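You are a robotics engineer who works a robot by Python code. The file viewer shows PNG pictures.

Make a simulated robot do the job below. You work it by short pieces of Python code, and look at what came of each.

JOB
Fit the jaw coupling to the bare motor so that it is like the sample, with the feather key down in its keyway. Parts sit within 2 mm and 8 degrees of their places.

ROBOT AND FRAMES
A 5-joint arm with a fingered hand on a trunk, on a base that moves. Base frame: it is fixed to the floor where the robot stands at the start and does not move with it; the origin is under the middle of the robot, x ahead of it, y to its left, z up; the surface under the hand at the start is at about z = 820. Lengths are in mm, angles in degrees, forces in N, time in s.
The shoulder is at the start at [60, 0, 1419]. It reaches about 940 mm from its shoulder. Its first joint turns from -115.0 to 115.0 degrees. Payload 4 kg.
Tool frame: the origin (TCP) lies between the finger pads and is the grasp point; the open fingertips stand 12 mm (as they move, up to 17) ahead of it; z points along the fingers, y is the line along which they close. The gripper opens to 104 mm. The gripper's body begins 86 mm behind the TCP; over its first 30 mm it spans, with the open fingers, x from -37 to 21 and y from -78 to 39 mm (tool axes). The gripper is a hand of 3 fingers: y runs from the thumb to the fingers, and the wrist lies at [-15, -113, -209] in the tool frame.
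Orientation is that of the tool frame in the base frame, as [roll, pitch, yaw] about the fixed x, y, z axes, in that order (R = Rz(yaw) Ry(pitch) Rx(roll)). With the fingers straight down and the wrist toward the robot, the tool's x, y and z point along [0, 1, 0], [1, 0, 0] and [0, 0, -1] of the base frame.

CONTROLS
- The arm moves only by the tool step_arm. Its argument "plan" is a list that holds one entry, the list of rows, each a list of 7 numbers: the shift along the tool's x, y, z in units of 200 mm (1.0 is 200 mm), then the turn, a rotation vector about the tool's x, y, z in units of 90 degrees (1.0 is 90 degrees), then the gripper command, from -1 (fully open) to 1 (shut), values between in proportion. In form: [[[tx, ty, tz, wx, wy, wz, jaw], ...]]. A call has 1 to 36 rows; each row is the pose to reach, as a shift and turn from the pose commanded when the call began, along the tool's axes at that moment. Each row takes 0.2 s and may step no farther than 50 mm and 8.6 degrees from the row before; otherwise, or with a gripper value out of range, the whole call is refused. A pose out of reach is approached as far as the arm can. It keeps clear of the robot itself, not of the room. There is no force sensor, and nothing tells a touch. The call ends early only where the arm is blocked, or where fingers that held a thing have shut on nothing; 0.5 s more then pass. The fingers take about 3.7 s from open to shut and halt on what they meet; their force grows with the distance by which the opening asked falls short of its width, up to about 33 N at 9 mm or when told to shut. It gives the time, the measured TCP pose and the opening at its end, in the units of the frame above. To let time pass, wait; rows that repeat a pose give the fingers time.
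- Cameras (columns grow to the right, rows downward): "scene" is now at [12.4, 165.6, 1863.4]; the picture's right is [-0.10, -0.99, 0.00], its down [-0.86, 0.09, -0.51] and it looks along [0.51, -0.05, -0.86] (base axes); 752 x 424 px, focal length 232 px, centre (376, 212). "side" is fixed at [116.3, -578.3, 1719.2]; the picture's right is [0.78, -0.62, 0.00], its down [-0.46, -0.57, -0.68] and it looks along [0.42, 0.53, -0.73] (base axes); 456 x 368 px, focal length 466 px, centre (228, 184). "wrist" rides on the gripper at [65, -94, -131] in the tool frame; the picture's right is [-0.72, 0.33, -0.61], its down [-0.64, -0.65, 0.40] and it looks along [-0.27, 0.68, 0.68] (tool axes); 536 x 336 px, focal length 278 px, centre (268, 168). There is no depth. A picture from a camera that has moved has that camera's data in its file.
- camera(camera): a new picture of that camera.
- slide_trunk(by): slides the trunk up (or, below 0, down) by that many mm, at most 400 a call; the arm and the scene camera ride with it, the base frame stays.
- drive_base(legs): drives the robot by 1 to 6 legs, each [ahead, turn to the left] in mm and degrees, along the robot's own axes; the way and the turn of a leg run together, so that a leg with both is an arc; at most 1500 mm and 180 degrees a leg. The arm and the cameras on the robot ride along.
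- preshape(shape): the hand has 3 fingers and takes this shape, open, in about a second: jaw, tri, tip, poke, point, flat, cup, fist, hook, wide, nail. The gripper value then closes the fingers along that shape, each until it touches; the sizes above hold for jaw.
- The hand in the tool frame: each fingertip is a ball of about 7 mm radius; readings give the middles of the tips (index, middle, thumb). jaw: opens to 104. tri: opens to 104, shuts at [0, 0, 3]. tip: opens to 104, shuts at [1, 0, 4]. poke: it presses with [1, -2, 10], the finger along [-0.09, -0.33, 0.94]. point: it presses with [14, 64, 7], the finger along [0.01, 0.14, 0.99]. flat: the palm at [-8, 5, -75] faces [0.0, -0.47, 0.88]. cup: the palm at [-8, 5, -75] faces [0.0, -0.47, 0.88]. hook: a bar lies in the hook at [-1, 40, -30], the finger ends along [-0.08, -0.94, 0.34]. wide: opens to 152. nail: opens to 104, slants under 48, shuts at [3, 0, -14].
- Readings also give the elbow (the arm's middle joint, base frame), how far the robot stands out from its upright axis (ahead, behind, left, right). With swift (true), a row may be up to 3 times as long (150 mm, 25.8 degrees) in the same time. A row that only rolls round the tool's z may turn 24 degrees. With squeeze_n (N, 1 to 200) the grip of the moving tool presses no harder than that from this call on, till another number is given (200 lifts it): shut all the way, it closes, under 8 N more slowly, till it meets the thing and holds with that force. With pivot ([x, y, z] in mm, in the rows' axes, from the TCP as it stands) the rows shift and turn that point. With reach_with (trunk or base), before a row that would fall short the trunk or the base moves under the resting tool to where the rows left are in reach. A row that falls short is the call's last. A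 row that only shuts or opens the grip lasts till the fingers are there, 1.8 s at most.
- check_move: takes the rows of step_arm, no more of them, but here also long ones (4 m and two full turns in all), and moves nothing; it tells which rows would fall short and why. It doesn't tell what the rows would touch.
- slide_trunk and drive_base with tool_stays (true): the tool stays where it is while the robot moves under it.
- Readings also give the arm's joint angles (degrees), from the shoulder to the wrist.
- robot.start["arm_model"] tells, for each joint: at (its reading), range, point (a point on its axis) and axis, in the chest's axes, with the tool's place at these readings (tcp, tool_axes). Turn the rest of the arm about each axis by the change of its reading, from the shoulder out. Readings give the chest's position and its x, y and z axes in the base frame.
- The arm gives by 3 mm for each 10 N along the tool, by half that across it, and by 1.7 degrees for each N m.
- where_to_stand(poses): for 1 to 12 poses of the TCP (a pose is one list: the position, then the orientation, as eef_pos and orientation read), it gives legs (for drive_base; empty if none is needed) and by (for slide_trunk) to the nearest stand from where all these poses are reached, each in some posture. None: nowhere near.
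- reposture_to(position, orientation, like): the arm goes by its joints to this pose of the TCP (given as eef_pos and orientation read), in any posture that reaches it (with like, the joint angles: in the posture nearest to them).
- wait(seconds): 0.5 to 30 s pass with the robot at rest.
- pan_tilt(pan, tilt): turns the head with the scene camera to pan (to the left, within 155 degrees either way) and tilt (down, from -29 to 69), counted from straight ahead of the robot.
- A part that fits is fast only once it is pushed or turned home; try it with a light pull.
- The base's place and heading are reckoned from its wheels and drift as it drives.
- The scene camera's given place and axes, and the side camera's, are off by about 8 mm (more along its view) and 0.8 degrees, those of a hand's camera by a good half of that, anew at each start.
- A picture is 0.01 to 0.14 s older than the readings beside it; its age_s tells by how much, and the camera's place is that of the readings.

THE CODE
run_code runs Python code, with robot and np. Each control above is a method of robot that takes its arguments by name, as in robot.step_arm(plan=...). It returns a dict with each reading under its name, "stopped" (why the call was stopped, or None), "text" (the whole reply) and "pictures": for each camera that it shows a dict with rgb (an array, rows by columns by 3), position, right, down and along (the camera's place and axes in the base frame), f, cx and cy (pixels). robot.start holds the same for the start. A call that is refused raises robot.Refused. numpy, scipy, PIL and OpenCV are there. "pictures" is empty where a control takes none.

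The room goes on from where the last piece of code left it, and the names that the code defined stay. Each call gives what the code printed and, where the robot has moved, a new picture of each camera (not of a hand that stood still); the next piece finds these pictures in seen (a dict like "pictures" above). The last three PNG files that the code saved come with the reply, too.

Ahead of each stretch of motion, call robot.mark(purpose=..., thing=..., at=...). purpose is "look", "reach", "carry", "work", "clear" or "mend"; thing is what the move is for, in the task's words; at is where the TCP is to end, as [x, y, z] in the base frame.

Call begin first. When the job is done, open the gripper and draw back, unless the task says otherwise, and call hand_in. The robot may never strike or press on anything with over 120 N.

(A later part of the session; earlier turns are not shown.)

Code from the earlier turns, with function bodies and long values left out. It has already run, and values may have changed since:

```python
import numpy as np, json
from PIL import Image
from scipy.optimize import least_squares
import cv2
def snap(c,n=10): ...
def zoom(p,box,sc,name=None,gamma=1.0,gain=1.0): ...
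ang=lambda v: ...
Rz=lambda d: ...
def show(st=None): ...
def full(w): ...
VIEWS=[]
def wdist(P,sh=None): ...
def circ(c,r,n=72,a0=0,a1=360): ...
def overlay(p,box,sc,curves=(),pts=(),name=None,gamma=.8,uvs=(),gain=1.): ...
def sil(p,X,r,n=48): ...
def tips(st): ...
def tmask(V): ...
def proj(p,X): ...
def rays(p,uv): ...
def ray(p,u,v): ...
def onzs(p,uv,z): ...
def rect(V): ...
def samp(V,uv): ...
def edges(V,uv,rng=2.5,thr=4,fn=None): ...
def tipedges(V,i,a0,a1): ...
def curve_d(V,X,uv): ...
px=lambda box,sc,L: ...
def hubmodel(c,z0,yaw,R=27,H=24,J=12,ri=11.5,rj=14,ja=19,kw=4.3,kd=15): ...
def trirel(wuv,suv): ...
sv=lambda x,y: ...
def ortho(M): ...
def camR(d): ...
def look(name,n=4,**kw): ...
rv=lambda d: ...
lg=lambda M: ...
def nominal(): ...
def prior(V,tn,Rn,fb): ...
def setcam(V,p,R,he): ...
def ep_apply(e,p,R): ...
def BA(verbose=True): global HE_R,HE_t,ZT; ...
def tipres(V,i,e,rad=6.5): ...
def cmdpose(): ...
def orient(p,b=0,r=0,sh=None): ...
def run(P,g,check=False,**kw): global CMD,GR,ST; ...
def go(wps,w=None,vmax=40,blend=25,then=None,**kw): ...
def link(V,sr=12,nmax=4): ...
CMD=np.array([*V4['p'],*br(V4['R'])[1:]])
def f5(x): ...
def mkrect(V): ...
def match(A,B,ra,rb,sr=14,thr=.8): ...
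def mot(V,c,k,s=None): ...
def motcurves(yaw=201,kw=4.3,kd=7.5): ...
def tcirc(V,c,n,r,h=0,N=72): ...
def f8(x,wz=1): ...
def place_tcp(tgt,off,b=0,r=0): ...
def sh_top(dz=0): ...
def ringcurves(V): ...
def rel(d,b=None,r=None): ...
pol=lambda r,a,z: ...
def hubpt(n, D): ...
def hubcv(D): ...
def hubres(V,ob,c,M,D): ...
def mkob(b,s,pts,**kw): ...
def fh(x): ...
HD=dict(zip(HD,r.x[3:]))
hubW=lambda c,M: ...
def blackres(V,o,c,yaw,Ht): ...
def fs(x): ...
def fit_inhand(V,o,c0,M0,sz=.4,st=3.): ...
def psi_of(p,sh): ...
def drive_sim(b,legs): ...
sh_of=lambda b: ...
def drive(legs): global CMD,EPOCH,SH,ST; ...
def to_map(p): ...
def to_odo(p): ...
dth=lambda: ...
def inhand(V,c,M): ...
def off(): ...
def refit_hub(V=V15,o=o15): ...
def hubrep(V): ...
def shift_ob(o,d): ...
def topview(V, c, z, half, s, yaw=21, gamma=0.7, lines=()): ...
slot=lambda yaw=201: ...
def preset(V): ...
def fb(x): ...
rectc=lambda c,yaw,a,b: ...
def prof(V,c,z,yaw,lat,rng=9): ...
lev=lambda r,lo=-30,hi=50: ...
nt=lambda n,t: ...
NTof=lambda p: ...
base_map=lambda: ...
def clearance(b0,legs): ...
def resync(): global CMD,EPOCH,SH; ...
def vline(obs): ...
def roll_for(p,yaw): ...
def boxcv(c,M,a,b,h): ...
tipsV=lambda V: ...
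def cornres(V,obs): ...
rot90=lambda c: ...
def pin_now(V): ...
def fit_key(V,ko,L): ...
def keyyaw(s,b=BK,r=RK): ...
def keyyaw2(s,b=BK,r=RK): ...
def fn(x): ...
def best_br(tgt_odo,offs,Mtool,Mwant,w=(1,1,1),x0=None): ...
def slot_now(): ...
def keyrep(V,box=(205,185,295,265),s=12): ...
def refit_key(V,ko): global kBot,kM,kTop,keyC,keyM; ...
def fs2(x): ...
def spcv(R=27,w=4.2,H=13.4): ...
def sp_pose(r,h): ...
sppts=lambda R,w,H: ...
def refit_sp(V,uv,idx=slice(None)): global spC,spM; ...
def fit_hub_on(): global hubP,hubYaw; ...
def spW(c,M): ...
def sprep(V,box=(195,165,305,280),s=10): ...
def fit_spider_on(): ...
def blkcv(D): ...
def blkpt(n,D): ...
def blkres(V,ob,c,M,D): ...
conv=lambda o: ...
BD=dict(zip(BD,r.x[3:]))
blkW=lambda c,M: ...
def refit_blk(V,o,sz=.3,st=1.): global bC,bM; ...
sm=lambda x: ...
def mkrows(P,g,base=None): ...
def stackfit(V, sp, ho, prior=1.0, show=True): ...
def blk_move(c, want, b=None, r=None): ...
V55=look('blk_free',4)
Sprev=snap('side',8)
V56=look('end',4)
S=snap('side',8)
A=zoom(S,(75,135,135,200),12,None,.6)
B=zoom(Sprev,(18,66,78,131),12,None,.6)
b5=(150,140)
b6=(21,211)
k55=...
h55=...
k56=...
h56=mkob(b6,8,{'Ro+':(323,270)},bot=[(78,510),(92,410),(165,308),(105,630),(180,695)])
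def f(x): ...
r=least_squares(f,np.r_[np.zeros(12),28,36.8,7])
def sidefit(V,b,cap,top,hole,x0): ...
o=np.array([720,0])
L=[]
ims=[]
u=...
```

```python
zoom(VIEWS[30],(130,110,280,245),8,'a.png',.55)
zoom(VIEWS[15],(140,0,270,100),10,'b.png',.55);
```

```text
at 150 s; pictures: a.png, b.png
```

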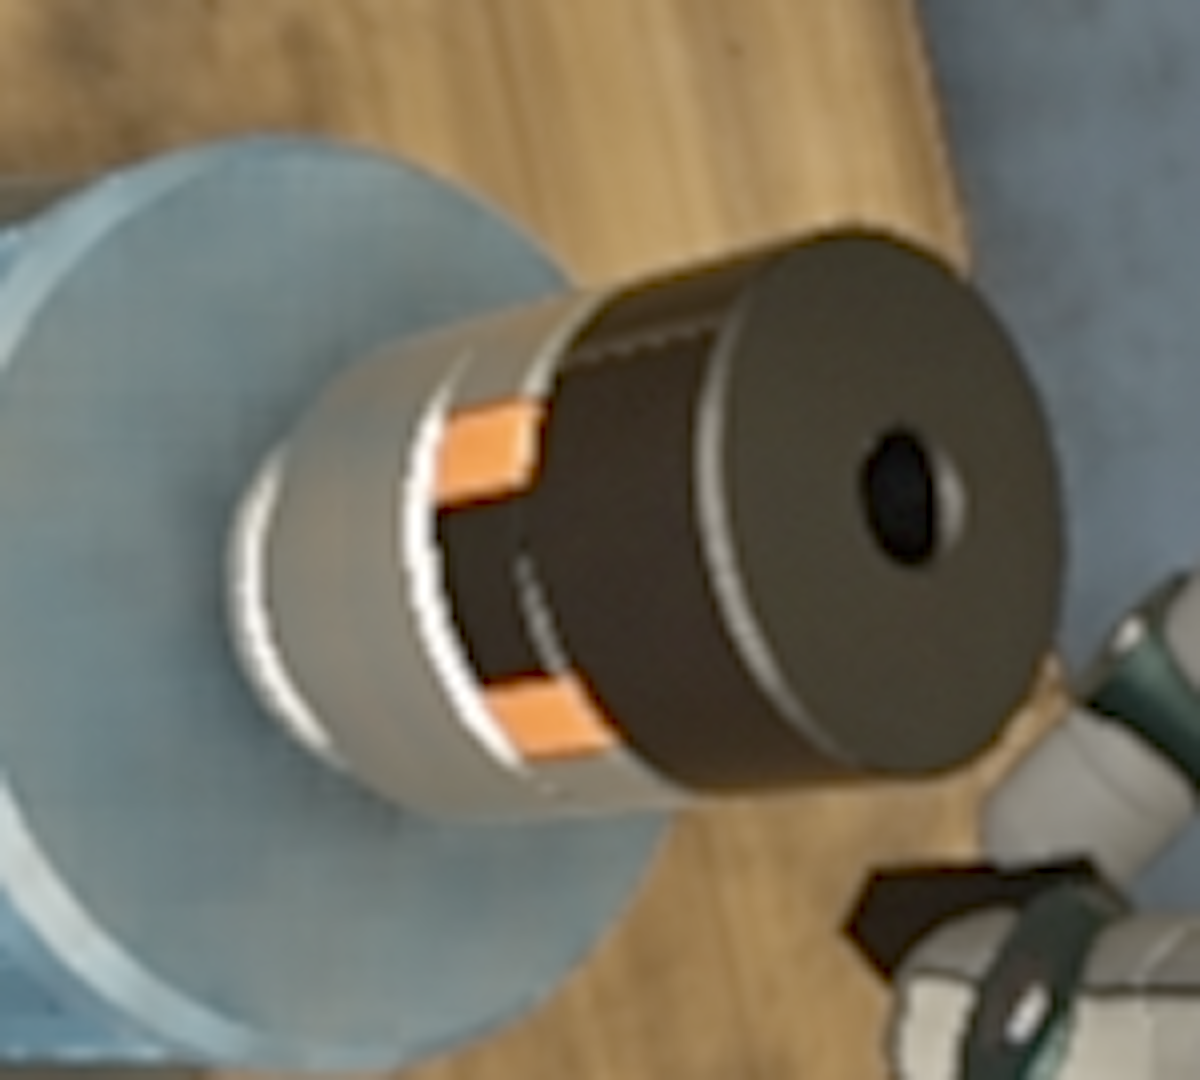

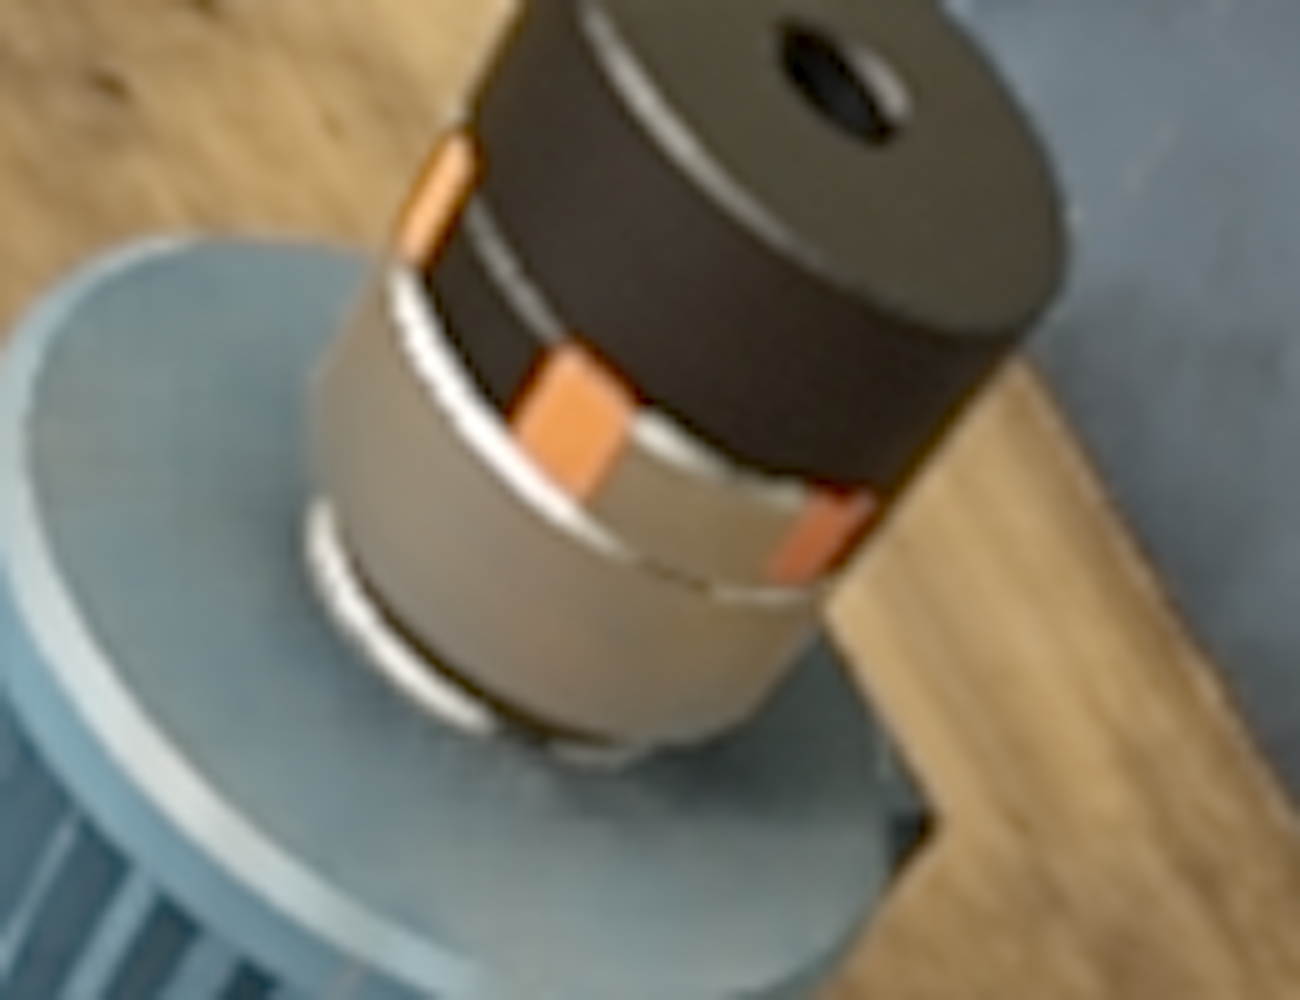

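```python
V30=VIEWS[30];bs=(130,110)
obs={'sample':(V30,(380,540),dict(sb=px(bs,8,[(266,560),(285,445),(330,385),(290,680),(350,775),(410,812)]),st=px(bs,8,[(402,520),(412,440),(440,385),(418,630),(460,720),(510,770)]),
  bb=px(bs,8,[(555,375),(585,320),(615,745),(665,782),(530,600)]),bt=px(bs,8,[(850,226),(950,262),(1020,365),(1062,520),(1045,665),(1000,740),(920,778),(693,450),(705,580),(745,672),(715,330)]),cap=px(bs,8,[(280,132),(150,158),(50,212),(420,168),(520,235),(570,285),(660,850),(600,945),(500,1025),(380,1068)]))),
 'ours':(V55,(358,210),dict(sb=h55['bot'],st=h55['top'],bb=k55['bot'],bt=k55['top'],cap=px(b5,7,[(230,130),(110,152),(20,198),(360,155),(470,220),(540,298),(585,930),(555,980)])))}
ims=[]
for n,(V,c0,o) in obs.items():
    def g(x):
        c=x[:2]
        return np.r_[curve_d(V,circ((*c,x[2]),28),o['sb']),curve_d(V,circ((*c,x[2]+x[3]),28),o['st']),curve_d(V,circ((*(c+x[6:8]),x[2]+x[4]),28),o['bb']),curve_d(V,circ((*(c+x[6:8]),x[2]+x[5]),27.7),o['bt']),curve_d(V,circ((*c,x[2]-x[8]),55),o['cap']),x[6:8]*.4]
    r=least_squares(g,[*c0,941,23,37,61,0,0,16]);x=r.x;print(n,x,np.sqrt(np.diag(np.linalg.inv(r.jac.T@r.jac)))*.4,r.fun.std())
    a0=ang(V['position'][:2]-x[:2]);print('az',a0)
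    A,Z=np.meshgrid(np.radians(a0+np.linspace(-75,75,600)),x[2]+np.linspace(70,-10,800))
    X=np.stack([x[0]+28*np.cos(A),x[1]+28*np.sin(A),Z],-1);uv=(proj(V,X)-.5).astype(np.float32)
    im=cv2.remap(V['f32'].astype(np.float32),uv[...,0],uv[...,1],cv2.INTER_CUBIC);im=(255*(np.clip(im,0,255)/255)**.55).astype(np.uint8)
    im[::100,::4]=(0,255,0);ims.append(im)
Image.fromarray(np.hstack(ims)).save('a.png')
```

```text
sample [379.44 539.91 943.18  21.69  39.19  60.51  -0.15  -0.03  19.99] [0.47 0.21 0.77 0.36 0.94 0.81 0.64 0.27 0.52] 0.4394574880135867
az -162.88742305008492
ours [360.23 207.67 943.94  22.96  38.58  61.21   0.68   0.53  19.4 ] [0.44 0.19 0.72 0.33 0.83 0.75 0.57 0.27 0.47] 0.42952826931208576
az -29.232068970818705
at 150 s; pictures: a.png
```

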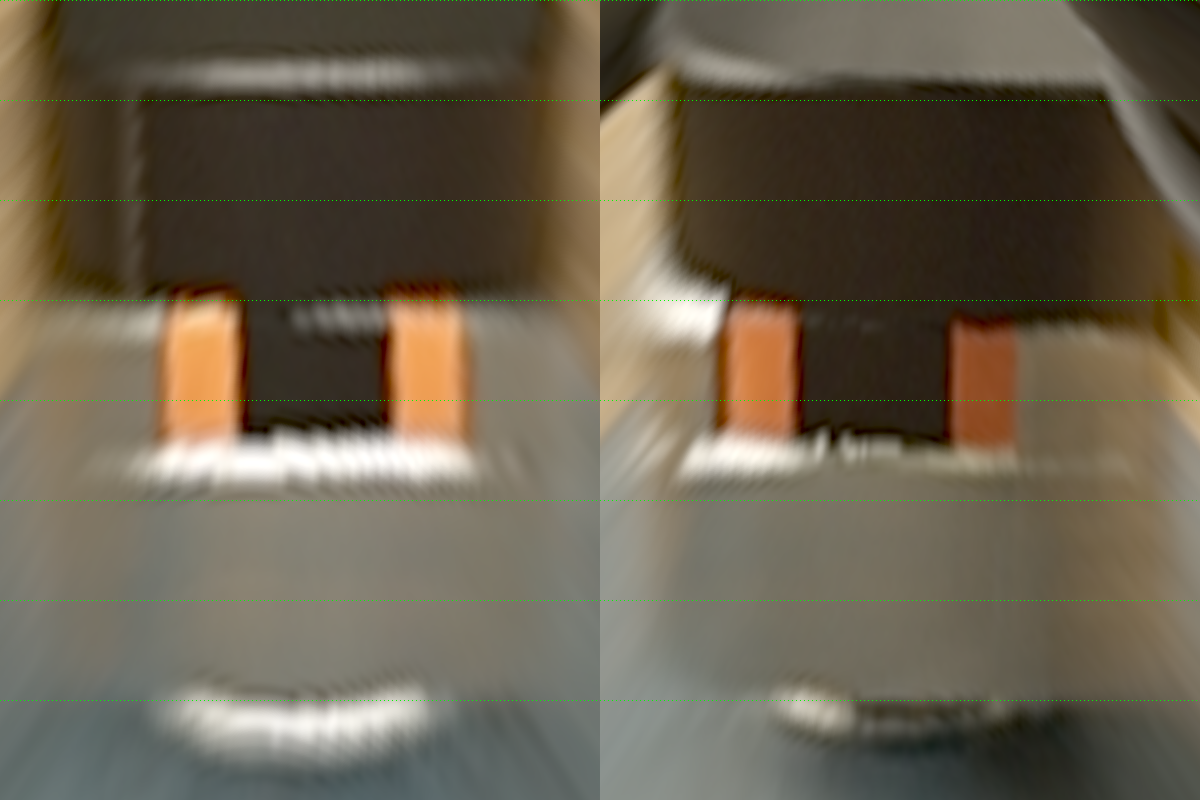

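Request:
hand_in()

```text
Handed in.
```

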